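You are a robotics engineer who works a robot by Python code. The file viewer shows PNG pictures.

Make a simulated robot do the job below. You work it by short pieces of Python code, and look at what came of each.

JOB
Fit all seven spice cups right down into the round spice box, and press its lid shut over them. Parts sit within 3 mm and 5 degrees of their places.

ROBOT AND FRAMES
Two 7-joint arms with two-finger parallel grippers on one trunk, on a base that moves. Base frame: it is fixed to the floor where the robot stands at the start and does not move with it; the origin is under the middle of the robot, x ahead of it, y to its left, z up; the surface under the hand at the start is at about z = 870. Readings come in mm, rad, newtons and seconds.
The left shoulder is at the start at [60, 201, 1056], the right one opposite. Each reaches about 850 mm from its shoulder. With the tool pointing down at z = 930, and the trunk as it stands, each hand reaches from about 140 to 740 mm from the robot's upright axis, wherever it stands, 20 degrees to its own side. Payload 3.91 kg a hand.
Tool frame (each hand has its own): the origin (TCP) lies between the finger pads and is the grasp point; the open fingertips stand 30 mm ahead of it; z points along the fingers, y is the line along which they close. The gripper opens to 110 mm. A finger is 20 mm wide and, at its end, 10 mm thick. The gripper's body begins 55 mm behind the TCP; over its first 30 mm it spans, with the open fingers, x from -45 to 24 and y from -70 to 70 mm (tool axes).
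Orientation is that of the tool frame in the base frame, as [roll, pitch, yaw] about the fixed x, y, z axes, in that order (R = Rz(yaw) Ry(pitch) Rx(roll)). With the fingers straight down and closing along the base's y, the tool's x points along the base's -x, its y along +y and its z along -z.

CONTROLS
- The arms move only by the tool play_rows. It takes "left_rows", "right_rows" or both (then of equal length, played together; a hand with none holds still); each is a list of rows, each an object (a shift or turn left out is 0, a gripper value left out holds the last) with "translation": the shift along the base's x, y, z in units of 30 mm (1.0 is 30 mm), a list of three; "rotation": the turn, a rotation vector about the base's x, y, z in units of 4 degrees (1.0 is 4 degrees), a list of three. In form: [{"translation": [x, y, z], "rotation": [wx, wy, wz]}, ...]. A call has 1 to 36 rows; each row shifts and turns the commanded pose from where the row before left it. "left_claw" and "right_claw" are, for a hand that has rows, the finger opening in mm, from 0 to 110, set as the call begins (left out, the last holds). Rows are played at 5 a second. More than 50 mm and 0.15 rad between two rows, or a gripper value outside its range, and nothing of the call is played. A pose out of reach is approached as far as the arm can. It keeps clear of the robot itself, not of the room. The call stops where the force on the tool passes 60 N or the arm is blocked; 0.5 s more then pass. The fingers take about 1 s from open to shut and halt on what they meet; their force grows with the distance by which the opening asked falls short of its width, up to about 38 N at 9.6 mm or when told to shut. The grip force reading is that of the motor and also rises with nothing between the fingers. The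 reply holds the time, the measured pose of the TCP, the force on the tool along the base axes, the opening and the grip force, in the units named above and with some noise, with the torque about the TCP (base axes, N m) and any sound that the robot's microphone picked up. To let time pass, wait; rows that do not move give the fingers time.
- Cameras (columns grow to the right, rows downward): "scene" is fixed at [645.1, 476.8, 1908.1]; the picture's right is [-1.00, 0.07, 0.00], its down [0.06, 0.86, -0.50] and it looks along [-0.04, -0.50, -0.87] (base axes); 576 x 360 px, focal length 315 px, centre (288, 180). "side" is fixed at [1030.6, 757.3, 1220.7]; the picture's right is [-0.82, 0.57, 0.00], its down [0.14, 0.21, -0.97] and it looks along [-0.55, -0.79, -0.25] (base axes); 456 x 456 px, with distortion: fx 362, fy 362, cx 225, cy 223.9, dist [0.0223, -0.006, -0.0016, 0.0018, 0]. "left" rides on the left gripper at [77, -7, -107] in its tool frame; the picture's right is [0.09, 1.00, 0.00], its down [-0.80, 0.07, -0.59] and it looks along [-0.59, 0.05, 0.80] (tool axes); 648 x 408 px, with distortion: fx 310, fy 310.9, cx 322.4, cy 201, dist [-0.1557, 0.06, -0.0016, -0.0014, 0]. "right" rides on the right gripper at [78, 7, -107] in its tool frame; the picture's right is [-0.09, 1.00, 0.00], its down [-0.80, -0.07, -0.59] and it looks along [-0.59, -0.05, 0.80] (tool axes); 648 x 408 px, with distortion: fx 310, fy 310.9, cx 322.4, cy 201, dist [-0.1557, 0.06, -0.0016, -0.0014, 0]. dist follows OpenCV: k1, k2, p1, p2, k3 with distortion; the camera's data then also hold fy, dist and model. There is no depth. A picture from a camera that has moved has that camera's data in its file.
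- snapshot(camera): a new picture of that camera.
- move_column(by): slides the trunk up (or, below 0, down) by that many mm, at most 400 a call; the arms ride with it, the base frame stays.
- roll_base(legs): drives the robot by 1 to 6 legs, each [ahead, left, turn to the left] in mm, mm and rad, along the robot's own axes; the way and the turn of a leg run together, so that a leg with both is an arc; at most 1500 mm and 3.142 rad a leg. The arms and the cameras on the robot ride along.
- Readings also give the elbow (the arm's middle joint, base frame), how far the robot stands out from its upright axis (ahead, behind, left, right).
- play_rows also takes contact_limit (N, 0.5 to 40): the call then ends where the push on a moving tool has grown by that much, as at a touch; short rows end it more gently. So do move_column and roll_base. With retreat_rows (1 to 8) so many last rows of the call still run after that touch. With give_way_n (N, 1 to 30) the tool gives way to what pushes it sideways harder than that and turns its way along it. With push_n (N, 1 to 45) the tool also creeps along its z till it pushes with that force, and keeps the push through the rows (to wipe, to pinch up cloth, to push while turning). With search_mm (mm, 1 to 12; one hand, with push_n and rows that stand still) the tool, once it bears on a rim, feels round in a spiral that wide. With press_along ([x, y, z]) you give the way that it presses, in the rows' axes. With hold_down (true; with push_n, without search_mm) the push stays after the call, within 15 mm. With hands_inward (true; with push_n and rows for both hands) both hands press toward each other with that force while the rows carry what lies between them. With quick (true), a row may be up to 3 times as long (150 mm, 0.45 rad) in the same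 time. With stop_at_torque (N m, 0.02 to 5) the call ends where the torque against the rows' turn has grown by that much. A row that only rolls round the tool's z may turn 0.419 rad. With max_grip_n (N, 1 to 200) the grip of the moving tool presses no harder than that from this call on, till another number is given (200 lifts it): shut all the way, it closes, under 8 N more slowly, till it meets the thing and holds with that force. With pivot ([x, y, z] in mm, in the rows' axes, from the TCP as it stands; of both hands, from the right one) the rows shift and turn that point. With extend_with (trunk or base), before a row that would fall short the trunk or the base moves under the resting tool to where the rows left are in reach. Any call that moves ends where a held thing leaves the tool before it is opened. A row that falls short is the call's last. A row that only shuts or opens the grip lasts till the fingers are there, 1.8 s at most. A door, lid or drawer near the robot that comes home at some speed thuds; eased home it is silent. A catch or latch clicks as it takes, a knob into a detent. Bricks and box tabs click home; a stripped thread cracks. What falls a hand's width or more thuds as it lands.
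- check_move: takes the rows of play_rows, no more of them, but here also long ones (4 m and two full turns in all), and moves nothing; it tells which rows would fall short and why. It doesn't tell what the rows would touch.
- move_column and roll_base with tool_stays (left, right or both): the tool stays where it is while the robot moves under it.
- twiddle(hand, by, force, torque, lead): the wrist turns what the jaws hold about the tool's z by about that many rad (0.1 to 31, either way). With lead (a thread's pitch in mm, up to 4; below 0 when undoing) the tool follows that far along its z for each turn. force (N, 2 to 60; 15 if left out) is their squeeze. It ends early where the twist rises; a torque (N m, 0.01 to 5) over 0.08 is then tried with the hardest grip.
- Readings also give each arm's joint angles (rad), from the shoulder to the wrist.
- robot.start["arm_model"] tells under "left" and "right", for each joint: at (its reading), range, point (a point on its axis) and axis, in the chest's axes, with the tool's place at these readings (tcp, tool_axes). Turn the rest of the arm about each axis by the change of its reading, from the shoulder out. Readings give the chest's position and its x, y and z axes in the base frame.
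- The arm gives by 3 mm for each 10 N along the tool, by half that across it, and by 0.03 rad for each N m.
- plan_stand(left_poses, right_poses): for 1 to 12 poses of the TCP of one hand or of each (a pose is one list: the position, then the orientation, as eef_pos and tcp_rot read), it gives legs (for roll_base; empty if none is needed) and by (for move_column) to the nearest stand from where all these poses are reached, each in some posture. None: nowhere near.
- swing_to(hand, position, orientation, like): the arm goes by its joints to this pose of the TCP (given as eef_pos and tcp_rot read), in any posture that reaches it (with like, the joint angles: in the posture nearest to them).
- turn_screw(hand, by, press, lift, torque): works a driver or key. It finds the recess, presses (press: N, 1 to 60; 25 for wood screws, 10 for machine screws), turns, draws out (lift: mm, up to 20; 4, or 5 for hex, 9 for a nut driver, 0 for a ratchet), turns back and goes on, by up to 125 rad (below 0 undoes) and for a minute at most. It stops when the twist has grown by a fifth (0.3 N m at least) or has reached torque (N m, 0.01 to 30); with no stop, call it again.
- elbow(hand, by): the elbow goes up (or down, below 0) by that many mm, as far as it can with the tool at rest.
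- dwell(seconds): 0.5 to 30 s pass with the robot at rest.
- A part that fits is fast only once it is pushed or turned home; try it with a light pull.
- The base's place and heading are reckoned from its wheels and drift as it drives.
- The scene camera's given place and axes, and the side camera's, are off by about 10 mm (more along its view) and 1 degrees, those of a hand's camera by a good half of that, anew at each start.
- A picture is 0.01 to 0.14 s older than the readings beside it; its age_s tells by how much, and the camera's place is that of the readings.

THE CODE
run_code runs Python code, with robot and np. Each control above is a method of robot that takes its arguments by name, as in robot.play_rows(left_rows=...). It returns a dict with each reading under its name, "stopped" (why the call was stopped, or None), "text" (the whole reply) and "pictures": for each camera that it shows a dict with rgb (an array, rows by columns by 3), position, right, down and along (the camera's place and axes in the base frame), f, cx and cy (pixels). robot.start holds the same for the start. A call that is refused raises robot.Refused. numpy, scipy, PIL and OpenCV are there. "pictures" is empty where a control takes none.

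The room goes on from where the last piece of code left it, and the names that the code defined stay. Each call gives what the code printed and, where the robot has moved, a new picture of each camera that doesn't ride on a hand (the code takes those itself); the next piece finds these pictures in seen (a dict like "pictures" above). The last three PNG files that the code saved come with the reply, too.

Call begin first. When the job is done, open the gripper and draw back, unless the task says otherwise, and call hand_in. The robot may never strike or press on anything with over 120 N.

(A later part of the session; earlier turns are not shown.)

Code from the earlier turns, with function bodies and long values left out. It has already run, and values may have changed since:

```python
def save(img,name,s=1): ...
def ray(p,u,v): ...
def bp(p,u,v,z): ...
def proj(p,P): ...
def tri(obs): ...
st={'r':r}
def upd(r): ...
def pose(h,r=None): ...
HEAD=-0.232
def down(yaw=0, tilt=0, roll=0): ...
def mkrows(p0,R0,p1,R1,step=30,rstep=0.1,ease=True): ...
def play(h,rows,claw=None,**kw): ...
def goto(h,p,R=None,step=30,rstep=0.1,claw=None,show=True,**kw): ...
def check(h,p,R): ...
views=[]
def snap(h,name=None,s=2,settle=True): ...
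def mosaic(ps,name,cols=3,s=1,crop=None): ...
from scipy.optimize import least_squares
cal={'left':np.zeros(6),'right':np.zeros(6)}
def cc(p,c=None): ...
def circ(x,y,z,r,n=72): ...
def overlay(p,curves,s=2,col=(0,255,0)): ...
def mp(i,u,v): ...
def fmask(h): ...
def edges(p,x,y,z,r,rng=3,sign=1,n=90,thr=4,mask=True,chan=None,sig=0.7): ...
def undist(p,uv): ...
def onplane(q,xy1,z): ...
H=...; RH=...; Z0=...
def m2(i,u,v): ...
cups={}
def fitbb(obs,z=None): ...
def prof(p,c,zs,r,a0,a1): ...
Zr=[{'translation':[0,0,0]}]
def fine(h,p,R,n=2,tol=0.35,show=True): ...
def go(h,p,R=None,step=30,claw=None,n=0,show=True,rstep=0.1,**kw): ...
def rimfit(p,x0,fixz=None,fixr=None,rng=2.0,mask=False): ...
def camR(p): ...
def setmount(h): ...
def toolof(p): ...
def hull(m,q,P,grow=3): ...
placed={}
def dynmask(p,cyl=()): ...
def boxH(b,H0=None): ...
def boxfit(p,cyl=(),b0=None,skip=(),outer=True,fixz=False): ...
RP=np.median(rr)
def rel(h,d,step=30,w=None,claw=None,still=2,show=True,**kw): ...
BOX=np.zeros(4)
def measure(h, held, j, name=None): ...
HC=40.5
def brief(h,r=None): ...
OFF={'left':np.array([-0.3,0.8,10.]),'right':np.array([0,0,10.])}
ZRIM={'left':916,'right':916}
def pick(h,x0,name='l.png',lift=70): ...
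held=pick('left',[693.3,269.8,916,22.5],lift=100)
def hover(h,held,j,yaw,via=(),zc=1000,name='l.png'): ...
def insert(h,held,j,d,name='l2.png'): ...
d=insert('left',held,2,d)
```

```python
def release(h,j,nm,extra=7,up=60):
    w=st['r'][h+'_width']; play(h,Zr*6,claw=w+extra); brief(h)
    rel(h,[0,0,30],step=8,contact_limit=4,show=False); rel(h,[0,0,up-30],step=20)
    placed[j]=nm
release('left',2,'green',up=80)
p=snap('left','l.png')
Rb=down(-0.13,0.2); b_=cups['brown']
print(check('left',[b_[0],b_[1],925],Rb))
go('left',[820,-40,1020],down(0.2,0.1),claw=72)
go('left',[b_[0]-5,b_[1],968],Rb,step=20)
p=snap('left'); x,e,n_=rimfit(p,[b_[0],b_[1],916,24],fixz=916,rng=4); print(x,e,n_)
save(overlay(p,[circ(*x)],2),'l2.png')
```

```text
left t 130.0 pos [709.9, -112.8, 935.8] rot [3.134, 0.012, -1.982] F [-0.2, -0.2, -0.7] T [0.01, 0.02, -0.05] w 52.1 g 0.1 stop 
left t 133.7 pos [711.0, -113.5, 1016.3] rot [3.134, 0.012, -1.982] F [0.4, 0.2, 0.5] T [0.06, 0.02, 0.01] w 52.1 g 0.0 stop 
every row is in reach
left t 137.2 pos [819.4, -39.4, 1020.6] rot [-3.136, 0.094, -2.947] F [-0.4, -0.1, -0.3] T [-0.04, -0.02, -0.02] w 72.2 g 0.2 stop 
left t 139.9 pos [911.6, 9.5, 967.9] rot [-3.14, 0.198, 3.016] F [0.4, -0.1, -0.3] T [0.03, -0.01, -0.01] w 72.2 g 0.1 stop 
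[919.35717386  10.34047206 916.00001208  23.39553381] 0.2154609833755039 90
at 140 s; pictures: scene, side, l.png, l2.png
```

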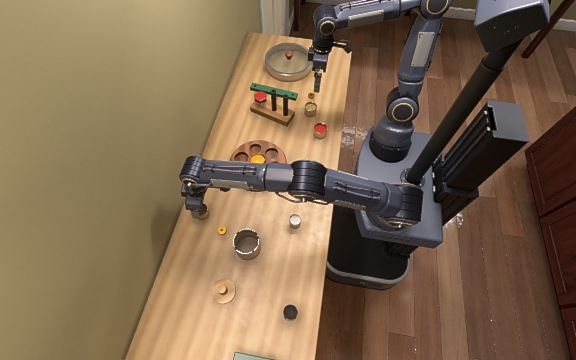

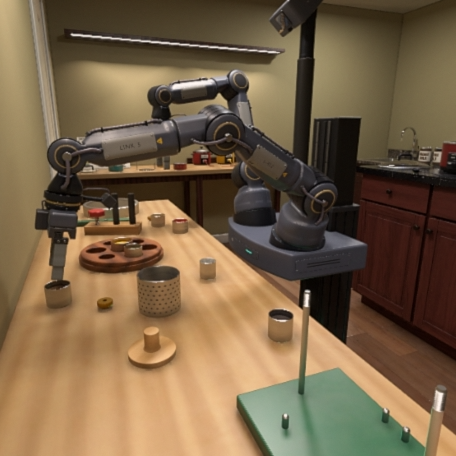

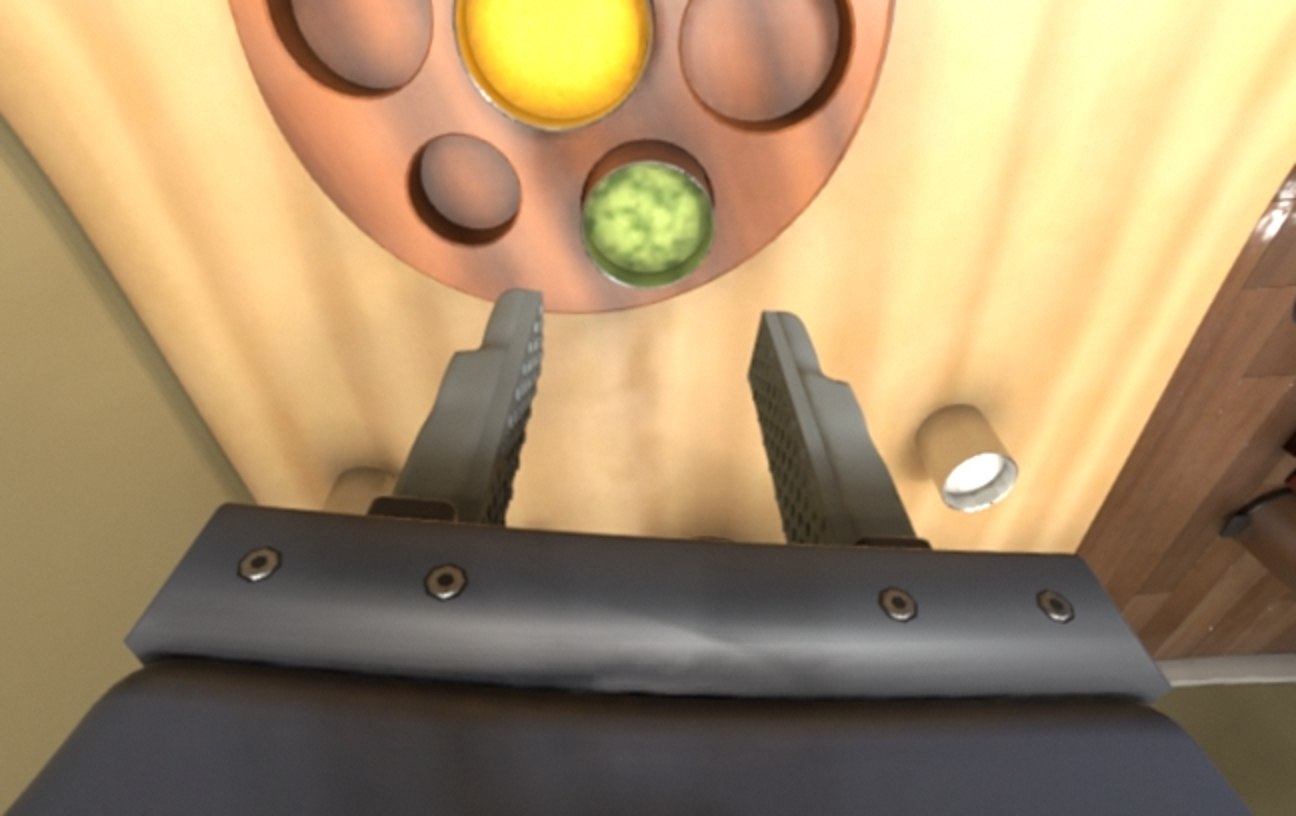

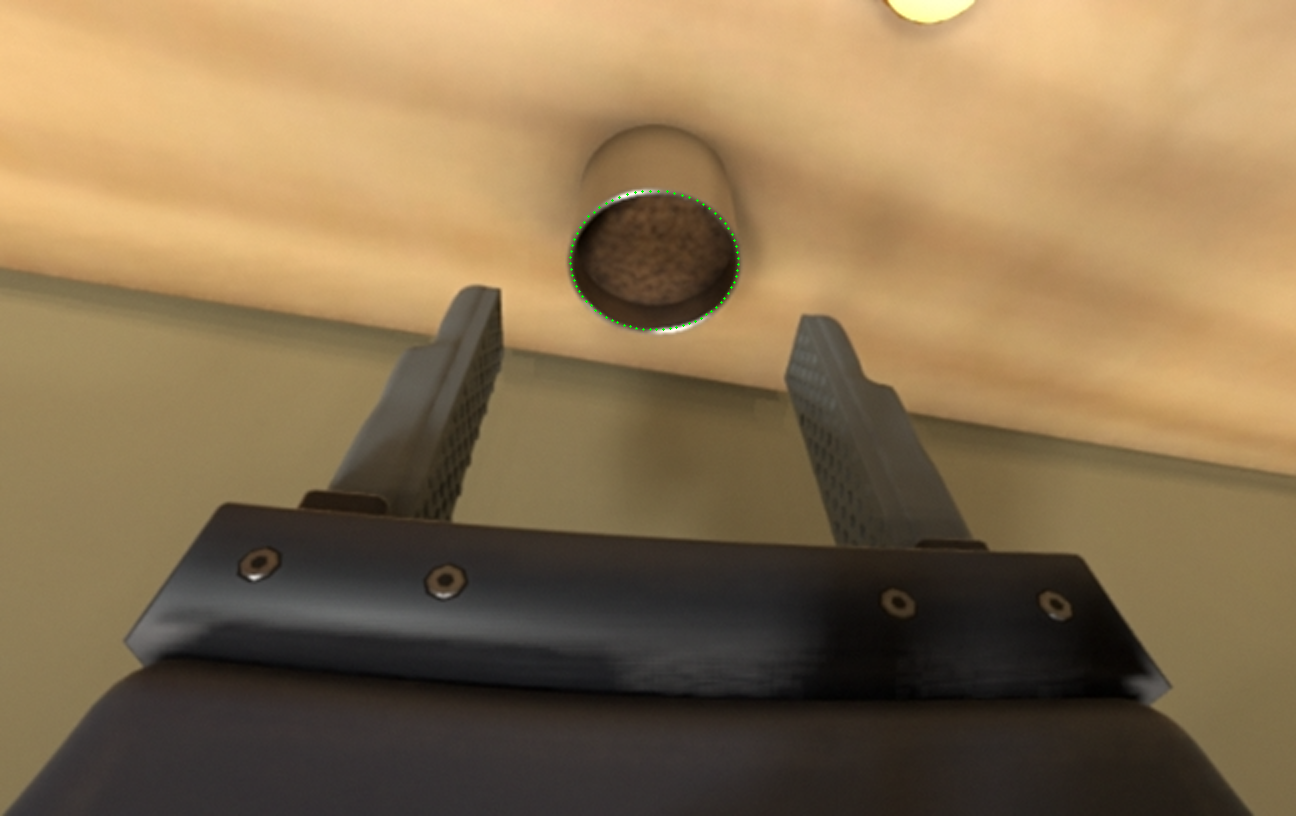

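```python
HAX=np.array([0,0,1.])
def pick(h,x0,name='l.png',lift=70,tilted=False):
    global HAX
    p=snap(h,settle=False); x,e,n_=rimfit(p,x0,fixz=ZRIM[h],rng=3); P0,R=toolof(p)
    HAX=R.inv().apply([0,0,-1.]) if tilted else np.array([0,0,1.])
    off=OFF[h]+[0,0,10]-10*HAX
    d=x[:3]-(P0+R.apply(off)); print('cup',x.round(2),round(e,2),n_,'d',d.round(1))
    assert np.linalg.norm(d[:2])<9 and e<0.35 and abs(x[3]-x0[3])<1.5
    if np.linalg.norm(d[:2])>3: rel(h,[d[0],d[1],0],show=False); d[:2]=0
    r=rel(h,d,step=8,contact_limit=5)
    assert not r['stopped']
    def look(rng):
        p=snap(h,settle=False); P0,R=toolof(p); c=P0+R.apply(off); xx,e,n_=rimfit(p,np.r_[c,x0[3]],fixz=c[2],rng=rng)
        print('cup',xx.round(2),round(e,2),n_,'d',(xx[:3]-c).round(1)); return p,P0,R,xx,xx[:3]-c
    p,P0,R,x,d=look(3.5)
    if np.linalg.norm(d[:2])>0.9: rel(h,[d[0],d[1],0])
    play(h,Zr*8,claw=0,max_grip_n=15); brief(h)
    p,P0,R,x,d=look(2.5)
    held=np.r_[R.inv().apply(x[:3]-P0),x0[3]]; print('held',held.round(2))
    rel(h,[0,0,lift],step=14)
    p2=snap(h,settle=False); P0,R=toolof(p2); rim=P0+R.apply(held[:3]); bot=P0+R.apply(held[:3]+HAX*HC)
    x2,e,n_=rimfit(p2,np.r_[rim,held[3]],fixz=rim[2],rng=2); print('held after lift',R.inv().apply(x2[:3]-P0).round(2),x2[3].round(2))
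    mosaic([overlay(p,[circ(*x)],2),overlay(p2,[circ(*rim,held[3]),circ(*bot,held[3],36)],2)],name,2,1,(100,560,350,950))
    return held
def measure(h,held,j,name=None):
    p=snap(h,settle=False); P0,R=toolof(p)
    rim=P0+R.apply(held[:3]); bot=P0+R.apply(np.array(held[:3])+HAX*HC)
    b,e,n_=boxfit(p,[np.r_[rim,held[3]]],b0=BOX)
    Hh=boxH(b); d=np.r_[Hh[j]-bot[:2],Z0+b[2]-bot[2]]
    print('box',b.round(3),round(e,2),n_,'move by',d.round(2),'axis',R.apply(HAX).round(4))
    if name: save(overlay(p,[circ(*hh,Z0+b[2],r_,36) for k,(hh,r_) in enumerate(zip(Hh,RH)) if k not in placed]+[circ(*rim,held[3]),circ(*bot,held[3],36),circ(*Hh[0],Z0+b[2],RP,120)],3)[0:800,400:1550],name)
    return d
held=pick('left',[919.3,10.3,916,24],lift=75,tilted=True)
```

```text
cup [919.77  10.52 916.    23.16] 0.21 116 d [  2.4   0.9 -43.5]
left t 142.9 pos [914.2, 10.3, 925.2] rot [-3.14, 0.198, 3.016] F [0.0, -0.3, 0.6] T [-0.01, 0.0, -0.01] w 72.2 g 0.0 stop 
cup [916.82  10.03 916.15  23.  ] 0.29 112 d [-0.7 -0.2  0. ]
left t 146.1 pos [915.0, 9.8, 924.9] rot [3.141, 0.198, 3.014] F [0.0, 0.5, 0.6] T [-0.02, 0.01, -0.01] w 48.5 g 14.2 stop 
cup [919.26   8.76 915.22  22.94] 0.21 110 d [-0.1  0.2  0. ]
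held [-2.11  0.96 10.16 24.  ]
left t 148.2 pos [913.9, 8.9, 1000.1] rot [-3.14, 0.198, 3.014] F [0.2, 0.2, -0.6] T [0.0, 0.0, -0.01] w 48.5 g 14.3 stop 
held after lift [-1.87  0.87 10.11] 22.84
at 148 s; pictures: scene, side, l.png
```

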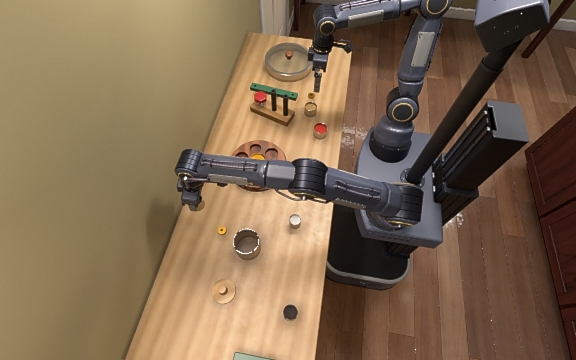

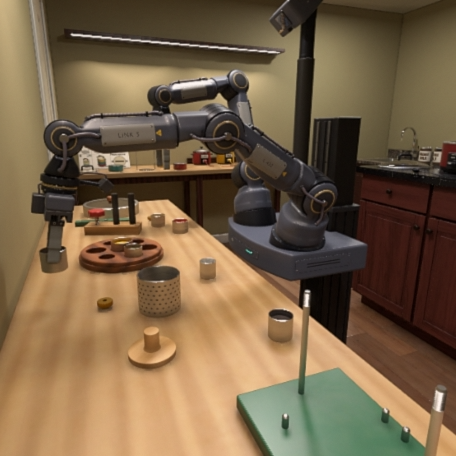

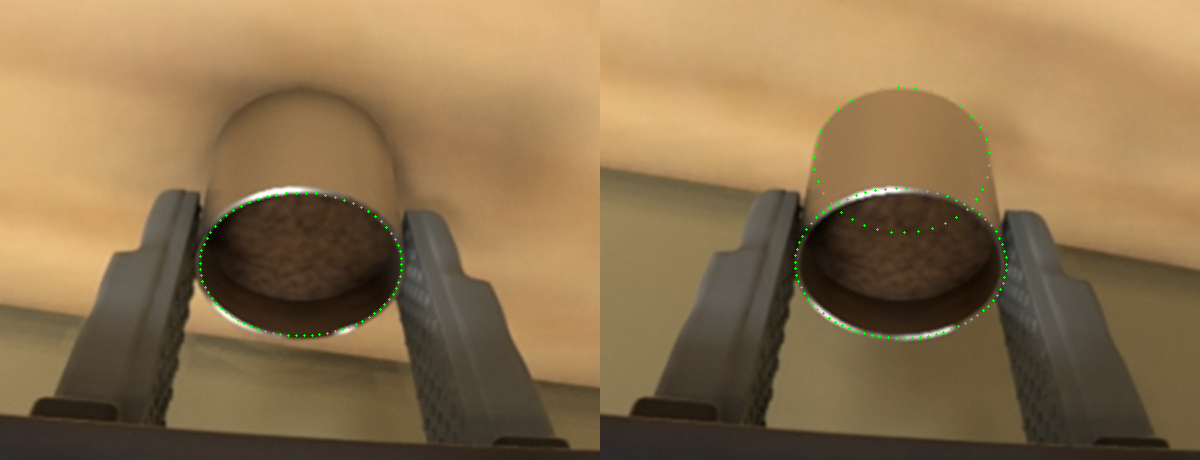

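```python
def hover(h,held,j,yaw,via=(),zc=1000,name='l.png',tilt=0):
    for P,y_ in via: go(h,P,down(y_,tilt),step=30,show=False)
    R=down(yaw,tilt); o=R.apply(held[:3])
    go(h,[H[j,0]+BOX[0]-o[0],H[j,1]+BOX[1]-o[1],zc],R,step=25)
    rel(h,[0,0,984-zc],step=10,show=False)
    d=measure(h,held,j)
    assert np.linalg.norm(d[:2])<6
    rel(h,[d[0],d[1],0],show=False)
    r=rel(h,[0,0,d[2]+5],step=5,contact_limit=4)
    for i in range(3):
        d=measure(h,held,j,name)
        if np.linalg.norm(d[:2])<0.5 or i==2: break
        rel(h,[d[0]*.9,d[1]*.9,0],show=False)
    return d
d=hover('left',held,6,0.55,tilt=0.198,zc=1005)
```

```text
left t 152.7 pos [660.7, -222.2, 1005.5] rot [-3.14, 0.201, -2.596] F [-1.1, 0.4, -0.4] T [0.0, 0.01, -0.02] w 48.5 g 14.9 stop 
box [-1.247  0.453  1.086  0.002] 0.15 265 move by [ -1.04  -0.25 -30.87] axis [ 9.e-04  4.e-03 -1.e+00]
left t 157.2 pos [659.1, -224.0, 957.4] rot [-3.14, 0.203, -2.596] F [0.0, 0.0, -0.5] T [-0.01, 0.01, 0.01] w 48.5 g 14.5 stop 
box [-0.426  0.23  -0.395 -0.002] 0.13 139 move by [-0.04  0.16 -4.96] axis [ 0.003   0.0047 -1.    ]
at 157 s; pictures: scene, side, l.png
```

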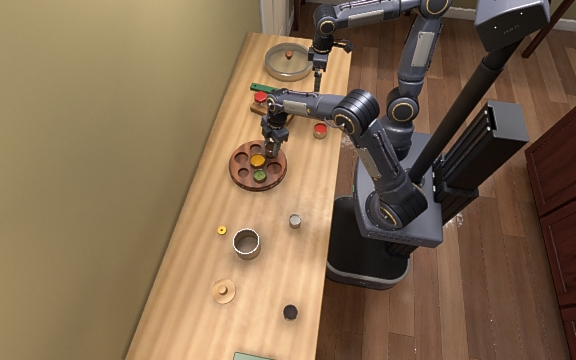

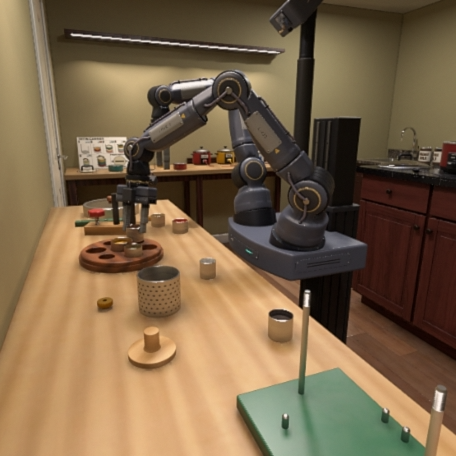

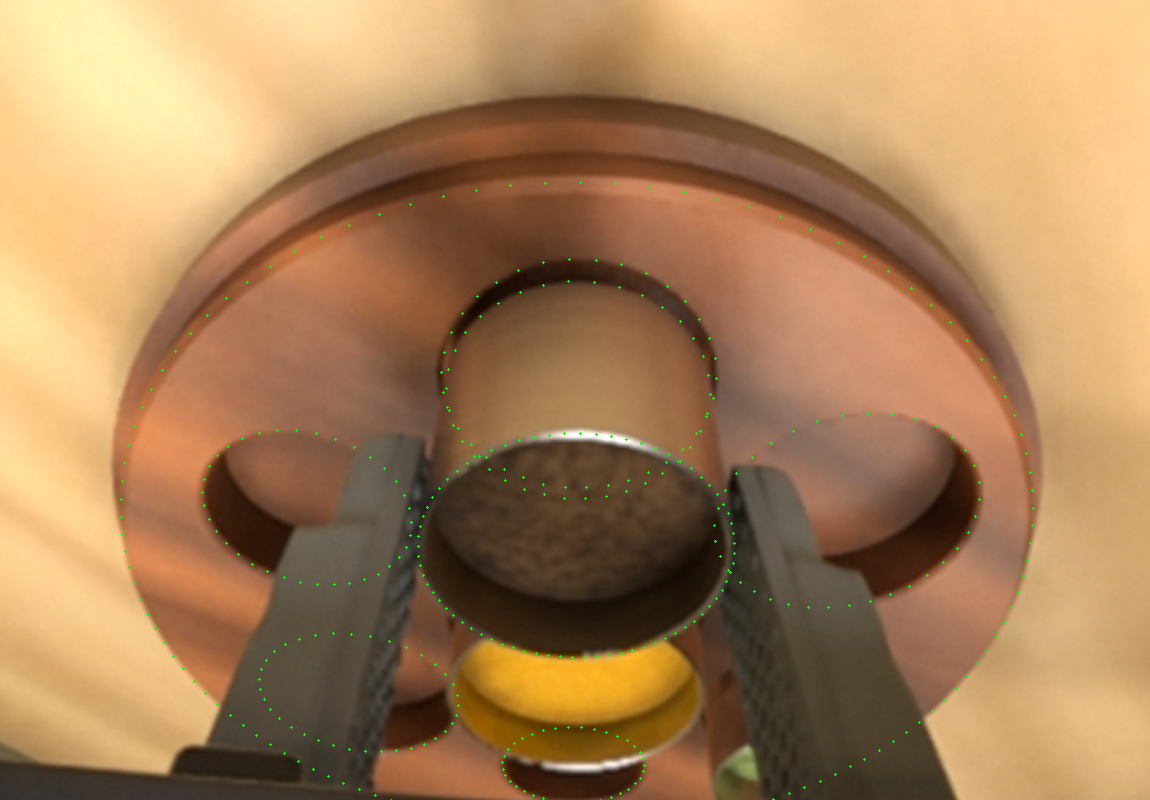

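```python
d=insert('left',held,6,d)
```

```text
left t 159.6 pos [660.7, -223.1, 941.0] rot [-3.14, 0.203, -2.596] F [0.3, -0.1, -0.7] T [0.0, 0.01, 0.0] w 48.5 g 14.4 stop 
left t 162.1 pos [660.7, -223.2, 934.1] rot [-3.14, 0.201, -2.596] F [0.6, 0.9, -1.0] T [-0.03, -0.01, 0.05] w 48.5 g 14.3 stop stopped in row 10 (left hand): the force on the tool changed by as much as was asked; the 
box [-0.893  0.828 -0.753  0.   ] 0.13 87 move by [ 0.4  -0.   16.78] axis [ 0.0026  0.0035 -1.    ]
at 162 s; pictures: scene, side, l2.png
```

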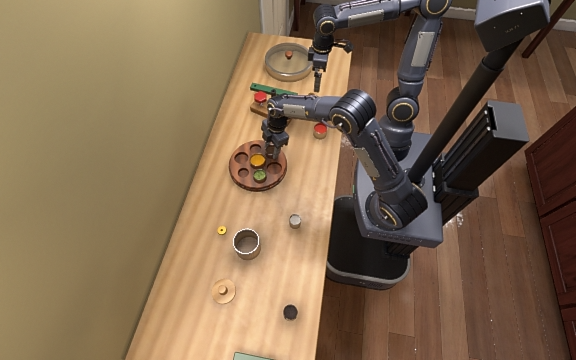

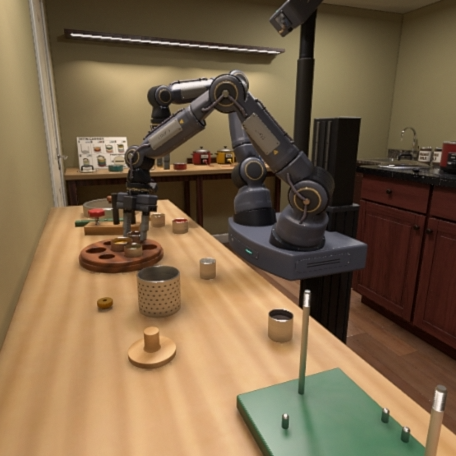

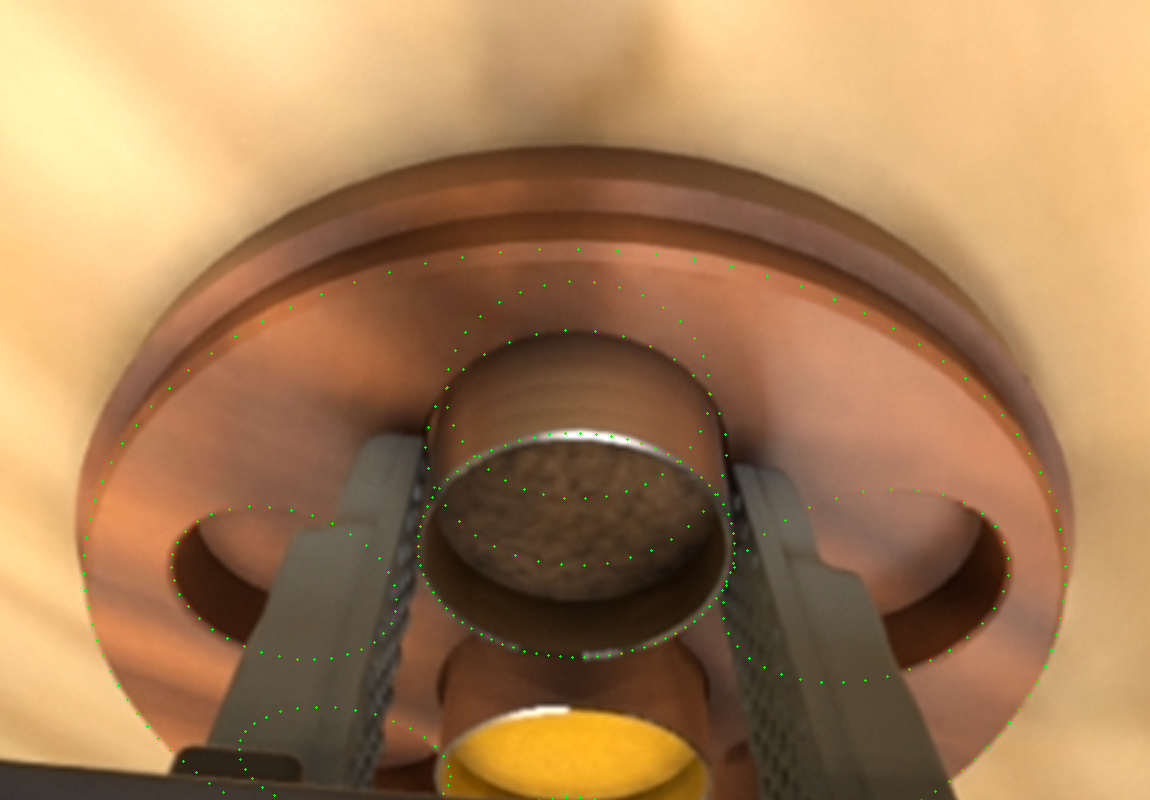

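```python
release('left',6,'brown',up=80)
go('left',[600,120,1060],down(HEAD),step=40)
# finger step height
q=cc(views[0]); P0,R=toolof(views[0])
for u,v in [(318,342),(352,338),(400,281),(422,283),(970,392),(945,388)]:
    dr=R.inv().apply(ray(q,u/2,v/2)); o=R.inv().apply(q['position']-P0); print([(o+dr*(xx-o[0])/dr[0]).round(1) for xx in (6.4,)])
i1=len(views)
go('right',[600,-300,1100],down(HEAD),step=40)
C=H[0]
for dy,d_,z in [(0.0,75,1030),(0,30,975),(0.9,40,985),(1.8,40,985),(2.6,35,975),(1.3,75,1030),(-0.8,45,985),(-1.7,40,980)]:
    y=HEAD+dy
    go('right',[C[0]-d_*np.cos(y),C[1]-d_*np.sin(y),z],down(y)); snap('right',settle=False)
mosaic(views[i1:],'m.png',3,1.3,(0,290,120,530)); print(i1)
```

```text
left t 163.8 pos [660.9, -223.2, 934.0] rot [3.136, 0.201, -2.597] F [-0.5, -0.2, -0.6] T [-0.01, -0.02, 0.0] w 55.7 g 0.1 stop 
left t 167.3 pos [660.1, -223.5, 1014.6] rot [3.136, 0.201, -2.597] F [-0.4, -0.1, 0.2] T [0.02, 0.01, -0.01] w 55.7 g 0.1 stop 
left t 170.7 pos [599.7, 119.2, 1061.5] rot [-3.142, 0.002, 2.911] F [-0.9, 0.3, 0.4] T [0.02, 0.01, 0.01] w 55.7 g 0.1 stop 
[array([  6.4, -69.8,   0.8])]
[array([  6.4, -63.3,   3.1])]
[array([  6.4, -61.5,  30.4])]
[array([  6.4, -55.8,  30. ])]
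[array([ 6.4, 71. , -1.4])]
[array([ 6.4, 65.2, -0.6])]
right t 173.6 pos [599.1, -298.2, 1099.2] rot [-3.14, 0.004, 2.912] F [-1.3, 0.0, -0.2] T [0.01, 0.02, 0.03] w 110.1 g 0.1 stop 
right t 175.7 pos [644.4, -164.6, 1032.3] rot [3.139, -0.001, 2.913] F [0.3, -0.3, -0.7] T [0.0, 0.01, -0.01] w 110.1 g 0.2 stop 
right t 177.2 pos [687.5, -175.2, 974.3] rot [3.14, -0.006, 2.905] F [0.5, 0.0, -0.5] T [0.01, 0.01, -0.01] w 110.1 g 0.0 stop 
right t 180.1 pos [687.2, -205.5, 984.7] rot [3.141, 0.0, -2.472] F [-0.1, 0.2, -0.2] T [-0.02, 0.01, 0.01] w 110.1 g 0.0 stop 
right t 182.8 pos [715.8, -220.9, 985.5] rot [3.141, 0.007, -1.575] F [0.2, -1.0, -1.6] T [-0.03, -0.01, 0.02] w 110.1 g 0.0 stop 
right t 185.6 pos [742.8, -205.5, 975.0] rot [-3.141, 0.002, -0.77] F [-0.6, 0.0, -0.1] T [-0.02, 0.01, -0.02] w 110.1 g 0.1 stop 
right t 189.3 pos [680.6, -247.1, 1029.8] rot [-3.139, -0.007, -2.071] F [-0.6, -0.6, -0.1] T [0.0, 0.01, -0.01] w 110.1 g 0.0 stop 
right t 194.6 pos [694.2, -142.9, 985.2] rot [-3.141, -0.002, 2.107] F [0.2, 0.7, 0.8] T [-0.03, -0.01, 0.0] w 110.1 g 0.1 stop 
right t 197.3 pos [731.8, -143.9, 980.4] rot [-3.139, 0.007, 1.212] F [-0.1, 0.1, 0.0] T [0.04, -0.03, 0.0] w 110.1 g 0.0 stop 
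43
at 197 s; pictures: scene, side, m.png
```

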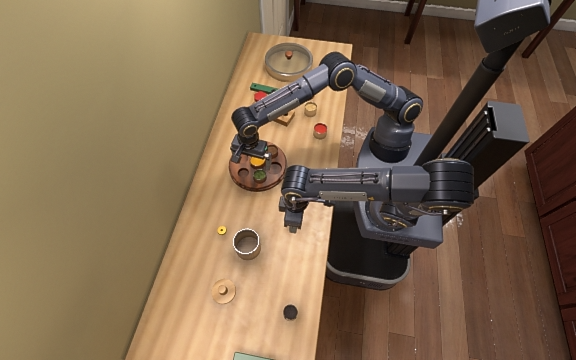

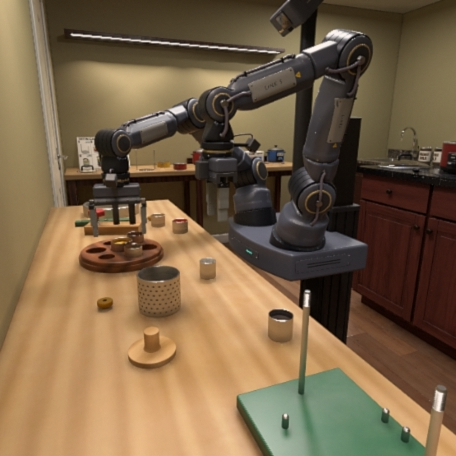

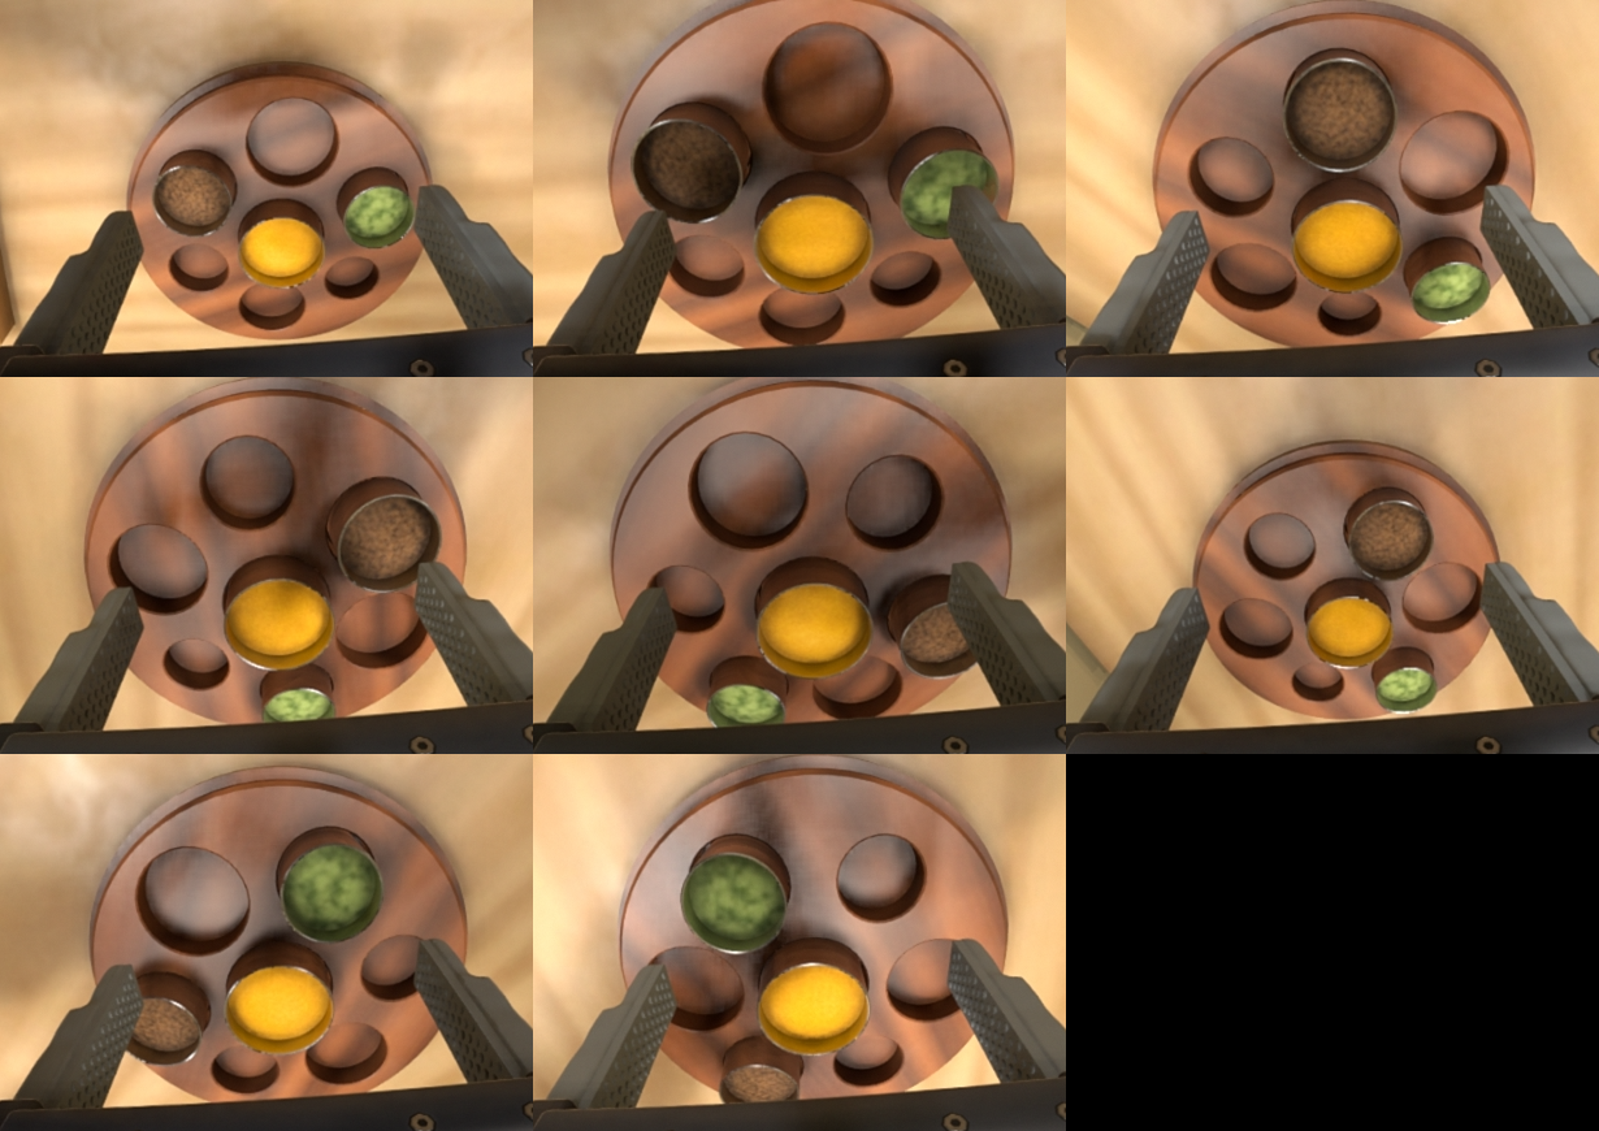

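```python
setmount('right'); VR=views[i1:i1+8]
pk={0:[(1,291,141),(3,351,277),(5,198,267)],1:[(1,828,86),(3,905,278),(5,707,265)],2:[(1,1454,162),(5,1232,177),(4,1252,277)],3:[(5,248,482),(4,158,568),(3,196,663)],
4:[(4,748,490),(5,894,502)],5:[(5,1279,546),(4,1256,628),(1,1443,597)],6:[(1,193,900)],7:[(3,881,878)]}
ob=[(i,j,*mp(i,u,v)) for i,l_ in pk.items() for j,u,v in l_]
def res(x):
    o=[]
    for i,j,u,v in ob:
        pp=proj(cc(VR[i],x[:6]),circ(*(H[j]+x[6:8]),Z0,RH[j],24)); o+=list((pp.max(0)+pp.min(0))/2-[u,v])
    return np.r_[o,x[:3]/5,x[3:6]/0.01,x[6:8]]
s_=least_squares(res,np.zeros(8),loss='soft_l1'); print(s_.x.round(4),np.std(s_.fun)); cal['right']=s_.x[:6].copy(); ofs=s_.x[6:8].copy()
pv=np.zeros((8,3))
for rng in (4,3,2,1.5):
    E=[]
    for i,v in enumerate(VR):
        m=dynmask(v,[(H[j,0],H[j,1],Z0+26,RH[j]) for j in placed]); q=cc(v)
        for j in range(7):
            if j in placed: continue
            e=edges(v,*(H[j]+ofs+pv[i,:2]),Z0+pv[i,2],RH[j],rng,1,thr=5,mask=m)
            if len(e): E.append((i,j,undist(v,e),RH[j]))
        e=edges(v,*(H[0]+ofs+pv[i,:2]),Z0+pv[i,2],RP,rng,1,n=240,thr=12,mask=m,chan=[0,1,0]); xy=undist(v,e); X=onplane(q,xy,Z0)[:,:2]
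        k=((X-H[0])*(X-q['position'][:2])).sum(1)/RP>25; E.append((i,0,xy[k],RP))
    def res(x):
        qs=[cc(v,x[:6]) for v in VR]; pv=x[8:].reshape(8,3)
        return np.r_[np.concatenate([np.linalg.norm(onplane(qs[i],xy,Z0+pv[i,2])[:,:2]-H[j]-x[6:8]-pv[i,:2],axis=1)-r_ for i,j,xy,r_ in E]),x[:3]/5,x[3:6]/0.01,x[8:]*1.0]
    s_=least_squares(res,np.r_[cal['right'],ofs,pv.ravel()],loss='soft_l1',f_scale=0.4); x=s_.x
    cal['right']=x[:6].copy(); ofs=x[6:8].copy(); pv=x[8:].reshape(8,3).copy(); print(x[:8].round(4),np.median(abs(s_.fun)))
print(pv.round(2))
v=VR[1]; q=cc(v); P0,R=toolof(v)
print('cam in tool',R.inv().apply(q['position']-P0))
for u,v_ in [(440,326),(459,386),(886,288),(879,350)]:
    print(R.inv().apply(bp(q,(u+.5)/2-.5,(v_+.5)/2-.5,P0[2]-30)-P0).round(1))
mosaic([overlay(VR[i],[circ(*(h+ofs),Z0,r_,36) for h,r_ in zip(H,RH)]+[circ(*(H[0]+ofs),Z0,RP,120)]) for i in (1,3,5,7)],'m.png',2,1,(0,580,240,1060))
```

```text
[-4.6270e+00  2.0020e+00 -2.8778e+00  2.6000e-03 -3.7000e-03  2.2200e-02
 -3.2330e-01  3.6000e-01] 1.049820363141543
[-1.7152  0.8507 -2.499  -0.0028 -0.0149  0.0164 -0.3326 -0.0365] 0.23358495292195158
[-1.6746e+00  9.7650e-01 -2.5522e+00 -2.3000e-03 -1.5100e-02  1.6400e-02
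 -3.3790e-01 -5.6300e-02] 0.2202871145313381
[-1.6507e+00  1.1896e+00 -2.6634e+00 -1.5000e-03 -1.5100e-02  1.6400e-02
 -3.3590e-01 -7.6100e-02] 0.21641776325624917
[-1.6013e+00  1.3680e+00 -2.7374e+00 -9.0000e-04 -1.5300e-02  1.6400e-02
 -3.2830e-01 -8.0800e-02] 0.2095046352905321
[[ 1.03 -0.77  0.56]
 [-0.21  0.36 -1.04]
 [-0.54  1.34 -0.04]
 [ 0.13  1.36  0.53]
 [ 0.33 -0.1  -0.52]
 [-0.22 -1.38  0.43]
 [-0.06 -0.28  0.01]
 [ 0.02  0.04 -0.44]]
cam in tool [  78.60362726    5.24678993 -108.98906507]
[  6.7 -56.8  29.9]
[-12.3 -57.2  29.8]
[ 5.1 57.7 30.1]
[-13.2  57.8  30. ]
at 197 s; pictures: m.png
```

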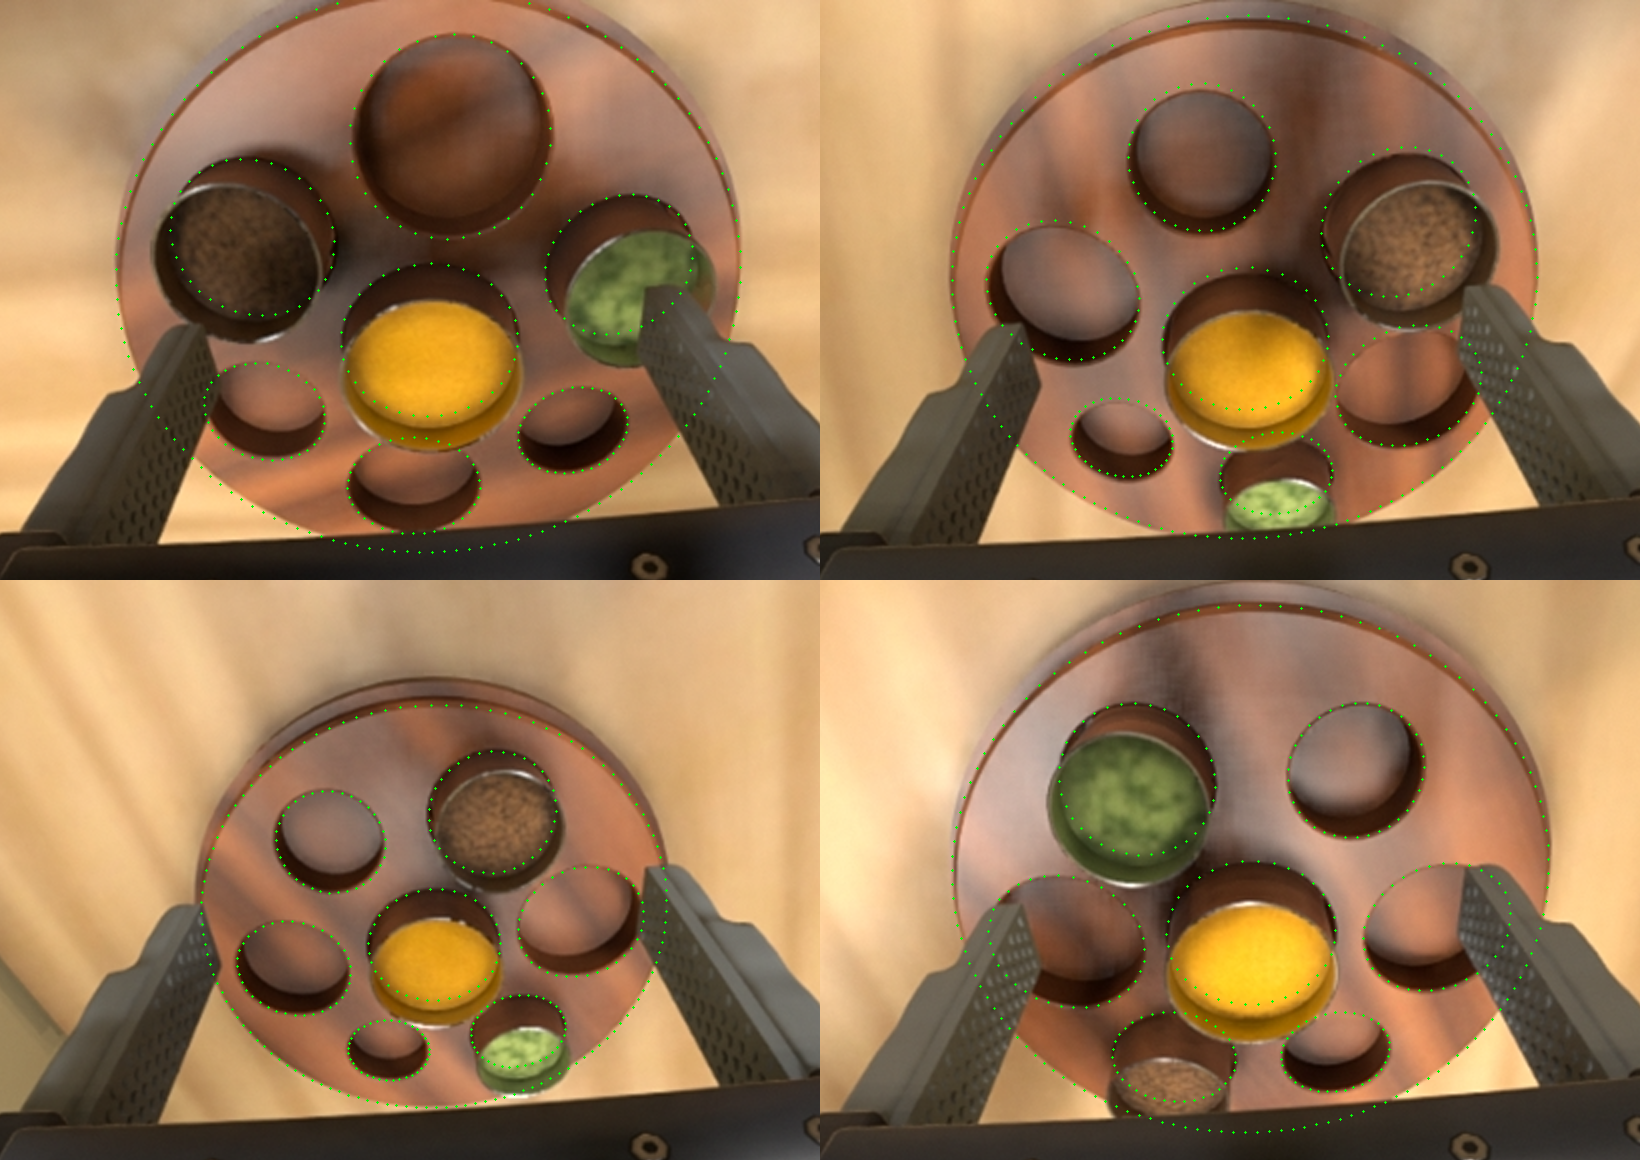

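```python
OFF['right']=np.array([-0.2,0.3,10])
go('right',[600,-250,1030],down(HEAD-0.6),step=35,claw=78)
go('right',[445,-370,1020],down(HEAD),step=35)
p=snap('right','r.png',settle=False)
```

```text
right t 200.5 pos [600.8, -250.4, 1029.3] rot [3.14, -0.002, 2.306] F [-0.2, -0.3, -0.4] T [0.01, 0.0, 0.0] w 77.9 g 0.1 stop 
right t 203.0 pos [444.3, -368.9, 1020.9] rot [3.139, 0.0, 2.907] F [0.1, -1.1, 0.0] T [0.0, 0.04, 0.01] w 77.9 g 0.1 stop
at 203 s; pictures: scene, side, r.png
```

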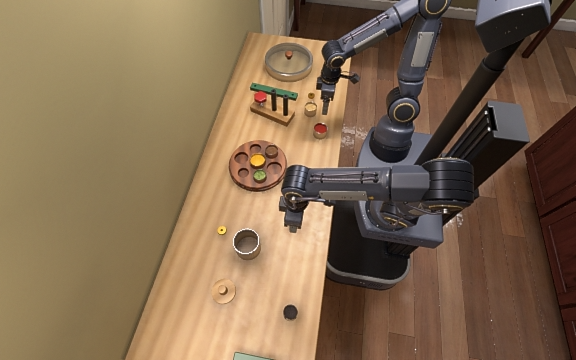

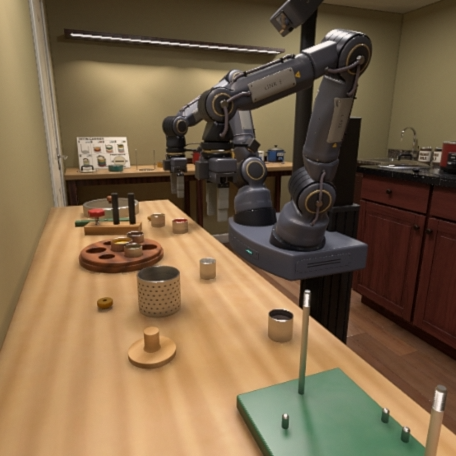

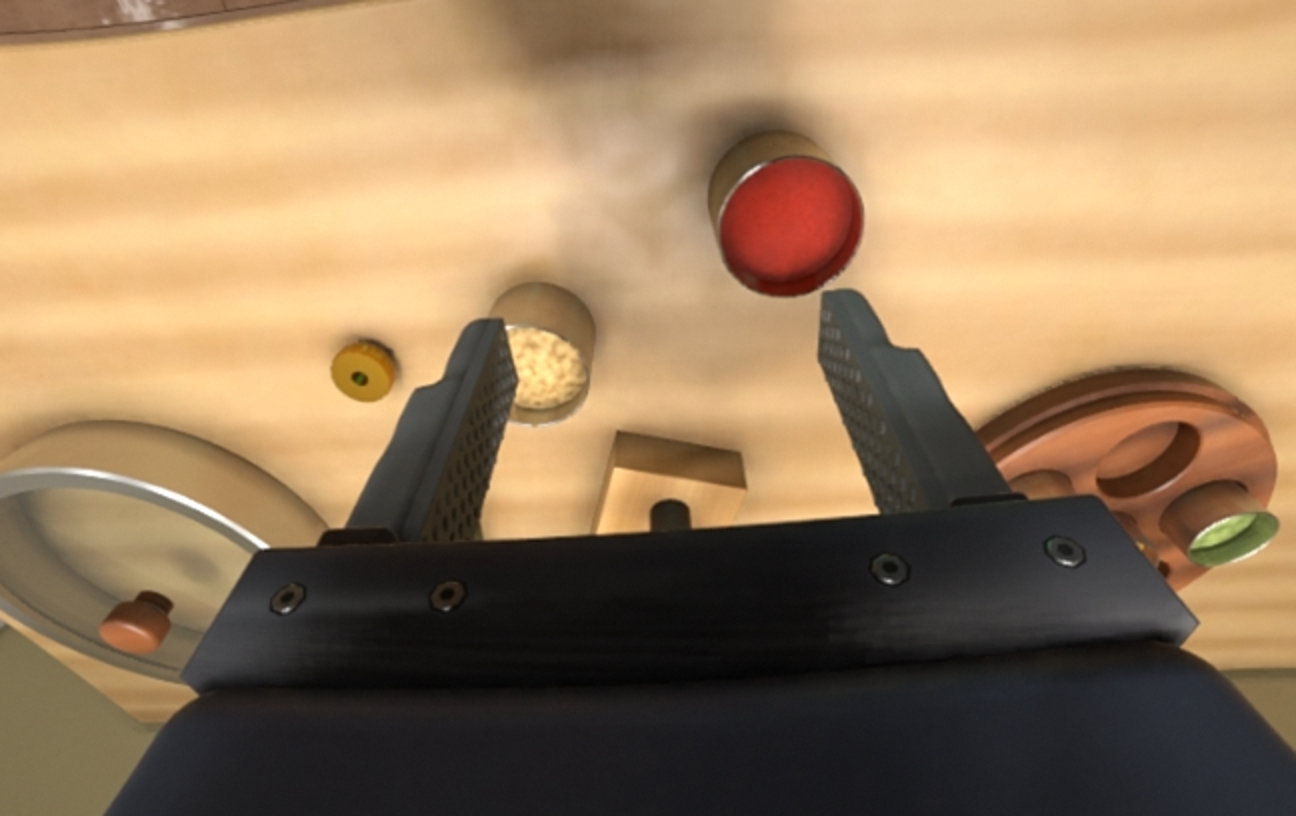

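```python
x,f=fitbb([(p,np.array([719,155,864,298])/2-.25)],z=916); cups['red']=x; print(x,f)
x,f=fitbb([(p,np.array([480,324,590,425])/2-.25)],z=916); cups['sesame']=x; print(x,f)
print('post', bp(cc(p),670/2,505/2,900), 'block',[bp(cc(p),u/2,v/2,895).round() for u,v in [(614,467),(746,488)]])
c=cups['red']
go('right',[c[0],c[1],965],down(HEAD),step=20)
held=pick('right',[c[0],c[1],916,27],name='r.png',lift=85)
```

```text
[ 463.18301488 -324.485197    916.           26.97781992] [-4.22217281e-01  4.18917061e-01  4.29299404e-01 -4.67111769e-01
 -2.69437805e-10]
[ 490.05510812 -440.02014157  916.           24.14077279] [-1.13783938e+00  1.29050150e+00  1.13369518e+00 -1.43718931e+00
  1.86105353e-09]
post [ 597.9681277 -415.1501722  900.       ] block [array([ 567., -435.,  895.]), array([ 605., -375.,  895.])]
right t 204.8 pos [462.2, -326.6, 964.4] rot [3.138, -0.003, 2.917] F [0.3, -0.5, -0.7] T [-0.01, 0.03, -0.01] w 77.9 g 0.0 stop 
cup [ 462.48 -322.73  916.     26.33] 0.1 104 d [ -0.9   2.1 -39.5]
right t 207.2 pos [461.3, -323.2, 925.2] rot [3.138, -0.003, 2.917] F [-0.5, 0.2, -0.3] T [0.05, -0.05, -0.01] w 77.9 g 0.0 stop 
cup [ 461.15 -322.59  916.07   26.18] 0.14 103 d [-0.5  0.3  0. ]
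right t 210.3 pos [461.8, -323.0, 925.5] rot [3.138, -0.001, 2.917] F [0.7, -1.4, 1.7] T [0.0, -0.04, -0.03] w 54.6 g 14.5 stop 
cup [ 460.93 -322.88  915.61   26.16] 0.13 111 d [-0.9  0.3  0. ]
held [ 0.7  0.4 10.  27. ]
right t 212.6 pos [462.0, -322.7, 1010.3] rot [3.138, -0.003, 2.917] F [-0.3, -0.3, -0.5] T [-0.02, 0.02, -0.02] w 54.6 g 14.5 stop 
held after lift [ 1.37  0.74 10.  ] 26.74
at 213 s; pictures: scene, side, r.png
```

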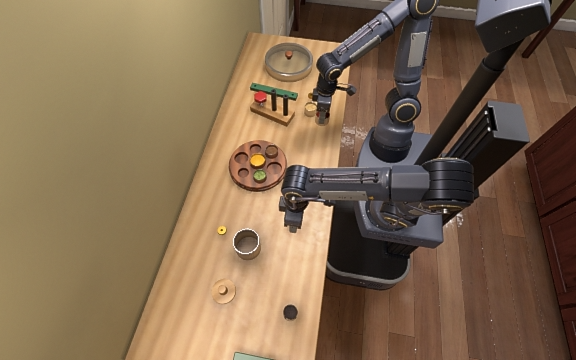

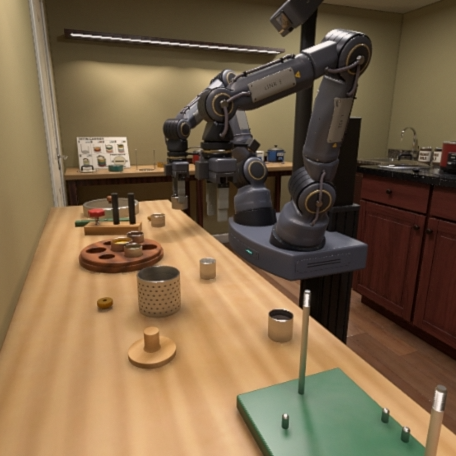

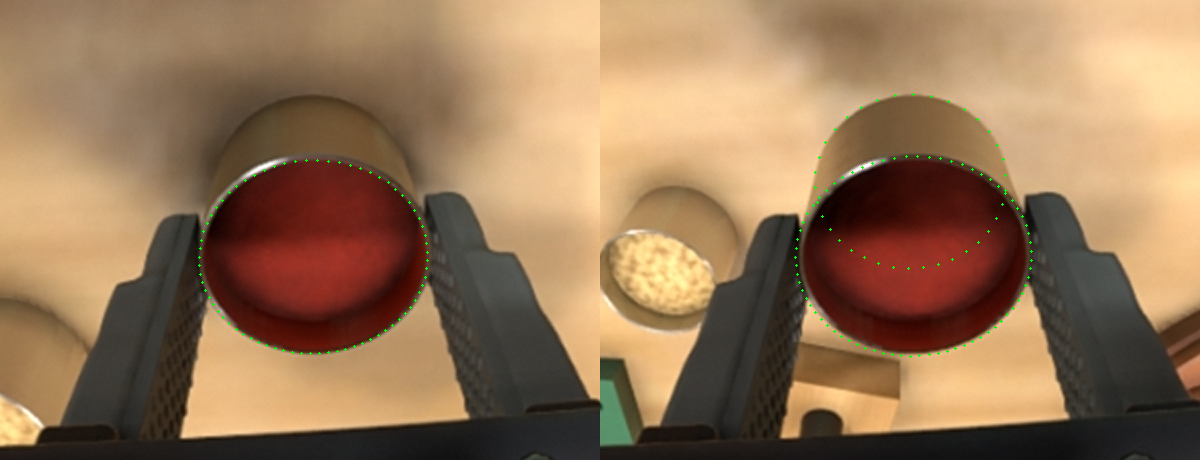

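```python
held[:2]=[0.9,0.5]
d=hover('right',held,1,np.radians(-26),zc=1010,name='r.png')
```

```text
right t 215.7 pos [656.5, -154.4, 1011.0] rot [-3.133, 0.003, 2.685] F [0.0, -0.1, -1.1] T [0.0, -0.03, 0.01] w 54.6 g 14.2 stop 
box [-0.86  -0.625  0.53  -0.003] 0.17 107 move by [ -1.09   1.31 -31.  ] axis [-0.0014 -0.0094 -1.    ]
right t 220.1 pos [655.9, -154.6, 958.1] rot [-3.133, 0.003, 2.685] F [-0.4, -0.2, -0.4] T [-0.01, 0.0, 0.03] w 54.6 g 15.0 stop 
box [-5.709  3.755 -1.6   -0.008] 0.2 52 move by [-4.78  3.11 -7.2 ] axis [-2.0e-04 -9.1e-03 -1.0e+00]
box [-7.163  4.155 -2.753  0.032] 0.18 47 move by [-1.53 -2.17 -7.97] axis [-9.0e-04 -5.7e-03 -1.0e+00]
box [-5.264  3.348 -2.442  0.   ] 0.17 43 move by [ 0.14  1.07 -7.73] axis [-0.0011 -0.0102 -0.9999]
at 222 s; pictures: scene, side, r.png
```

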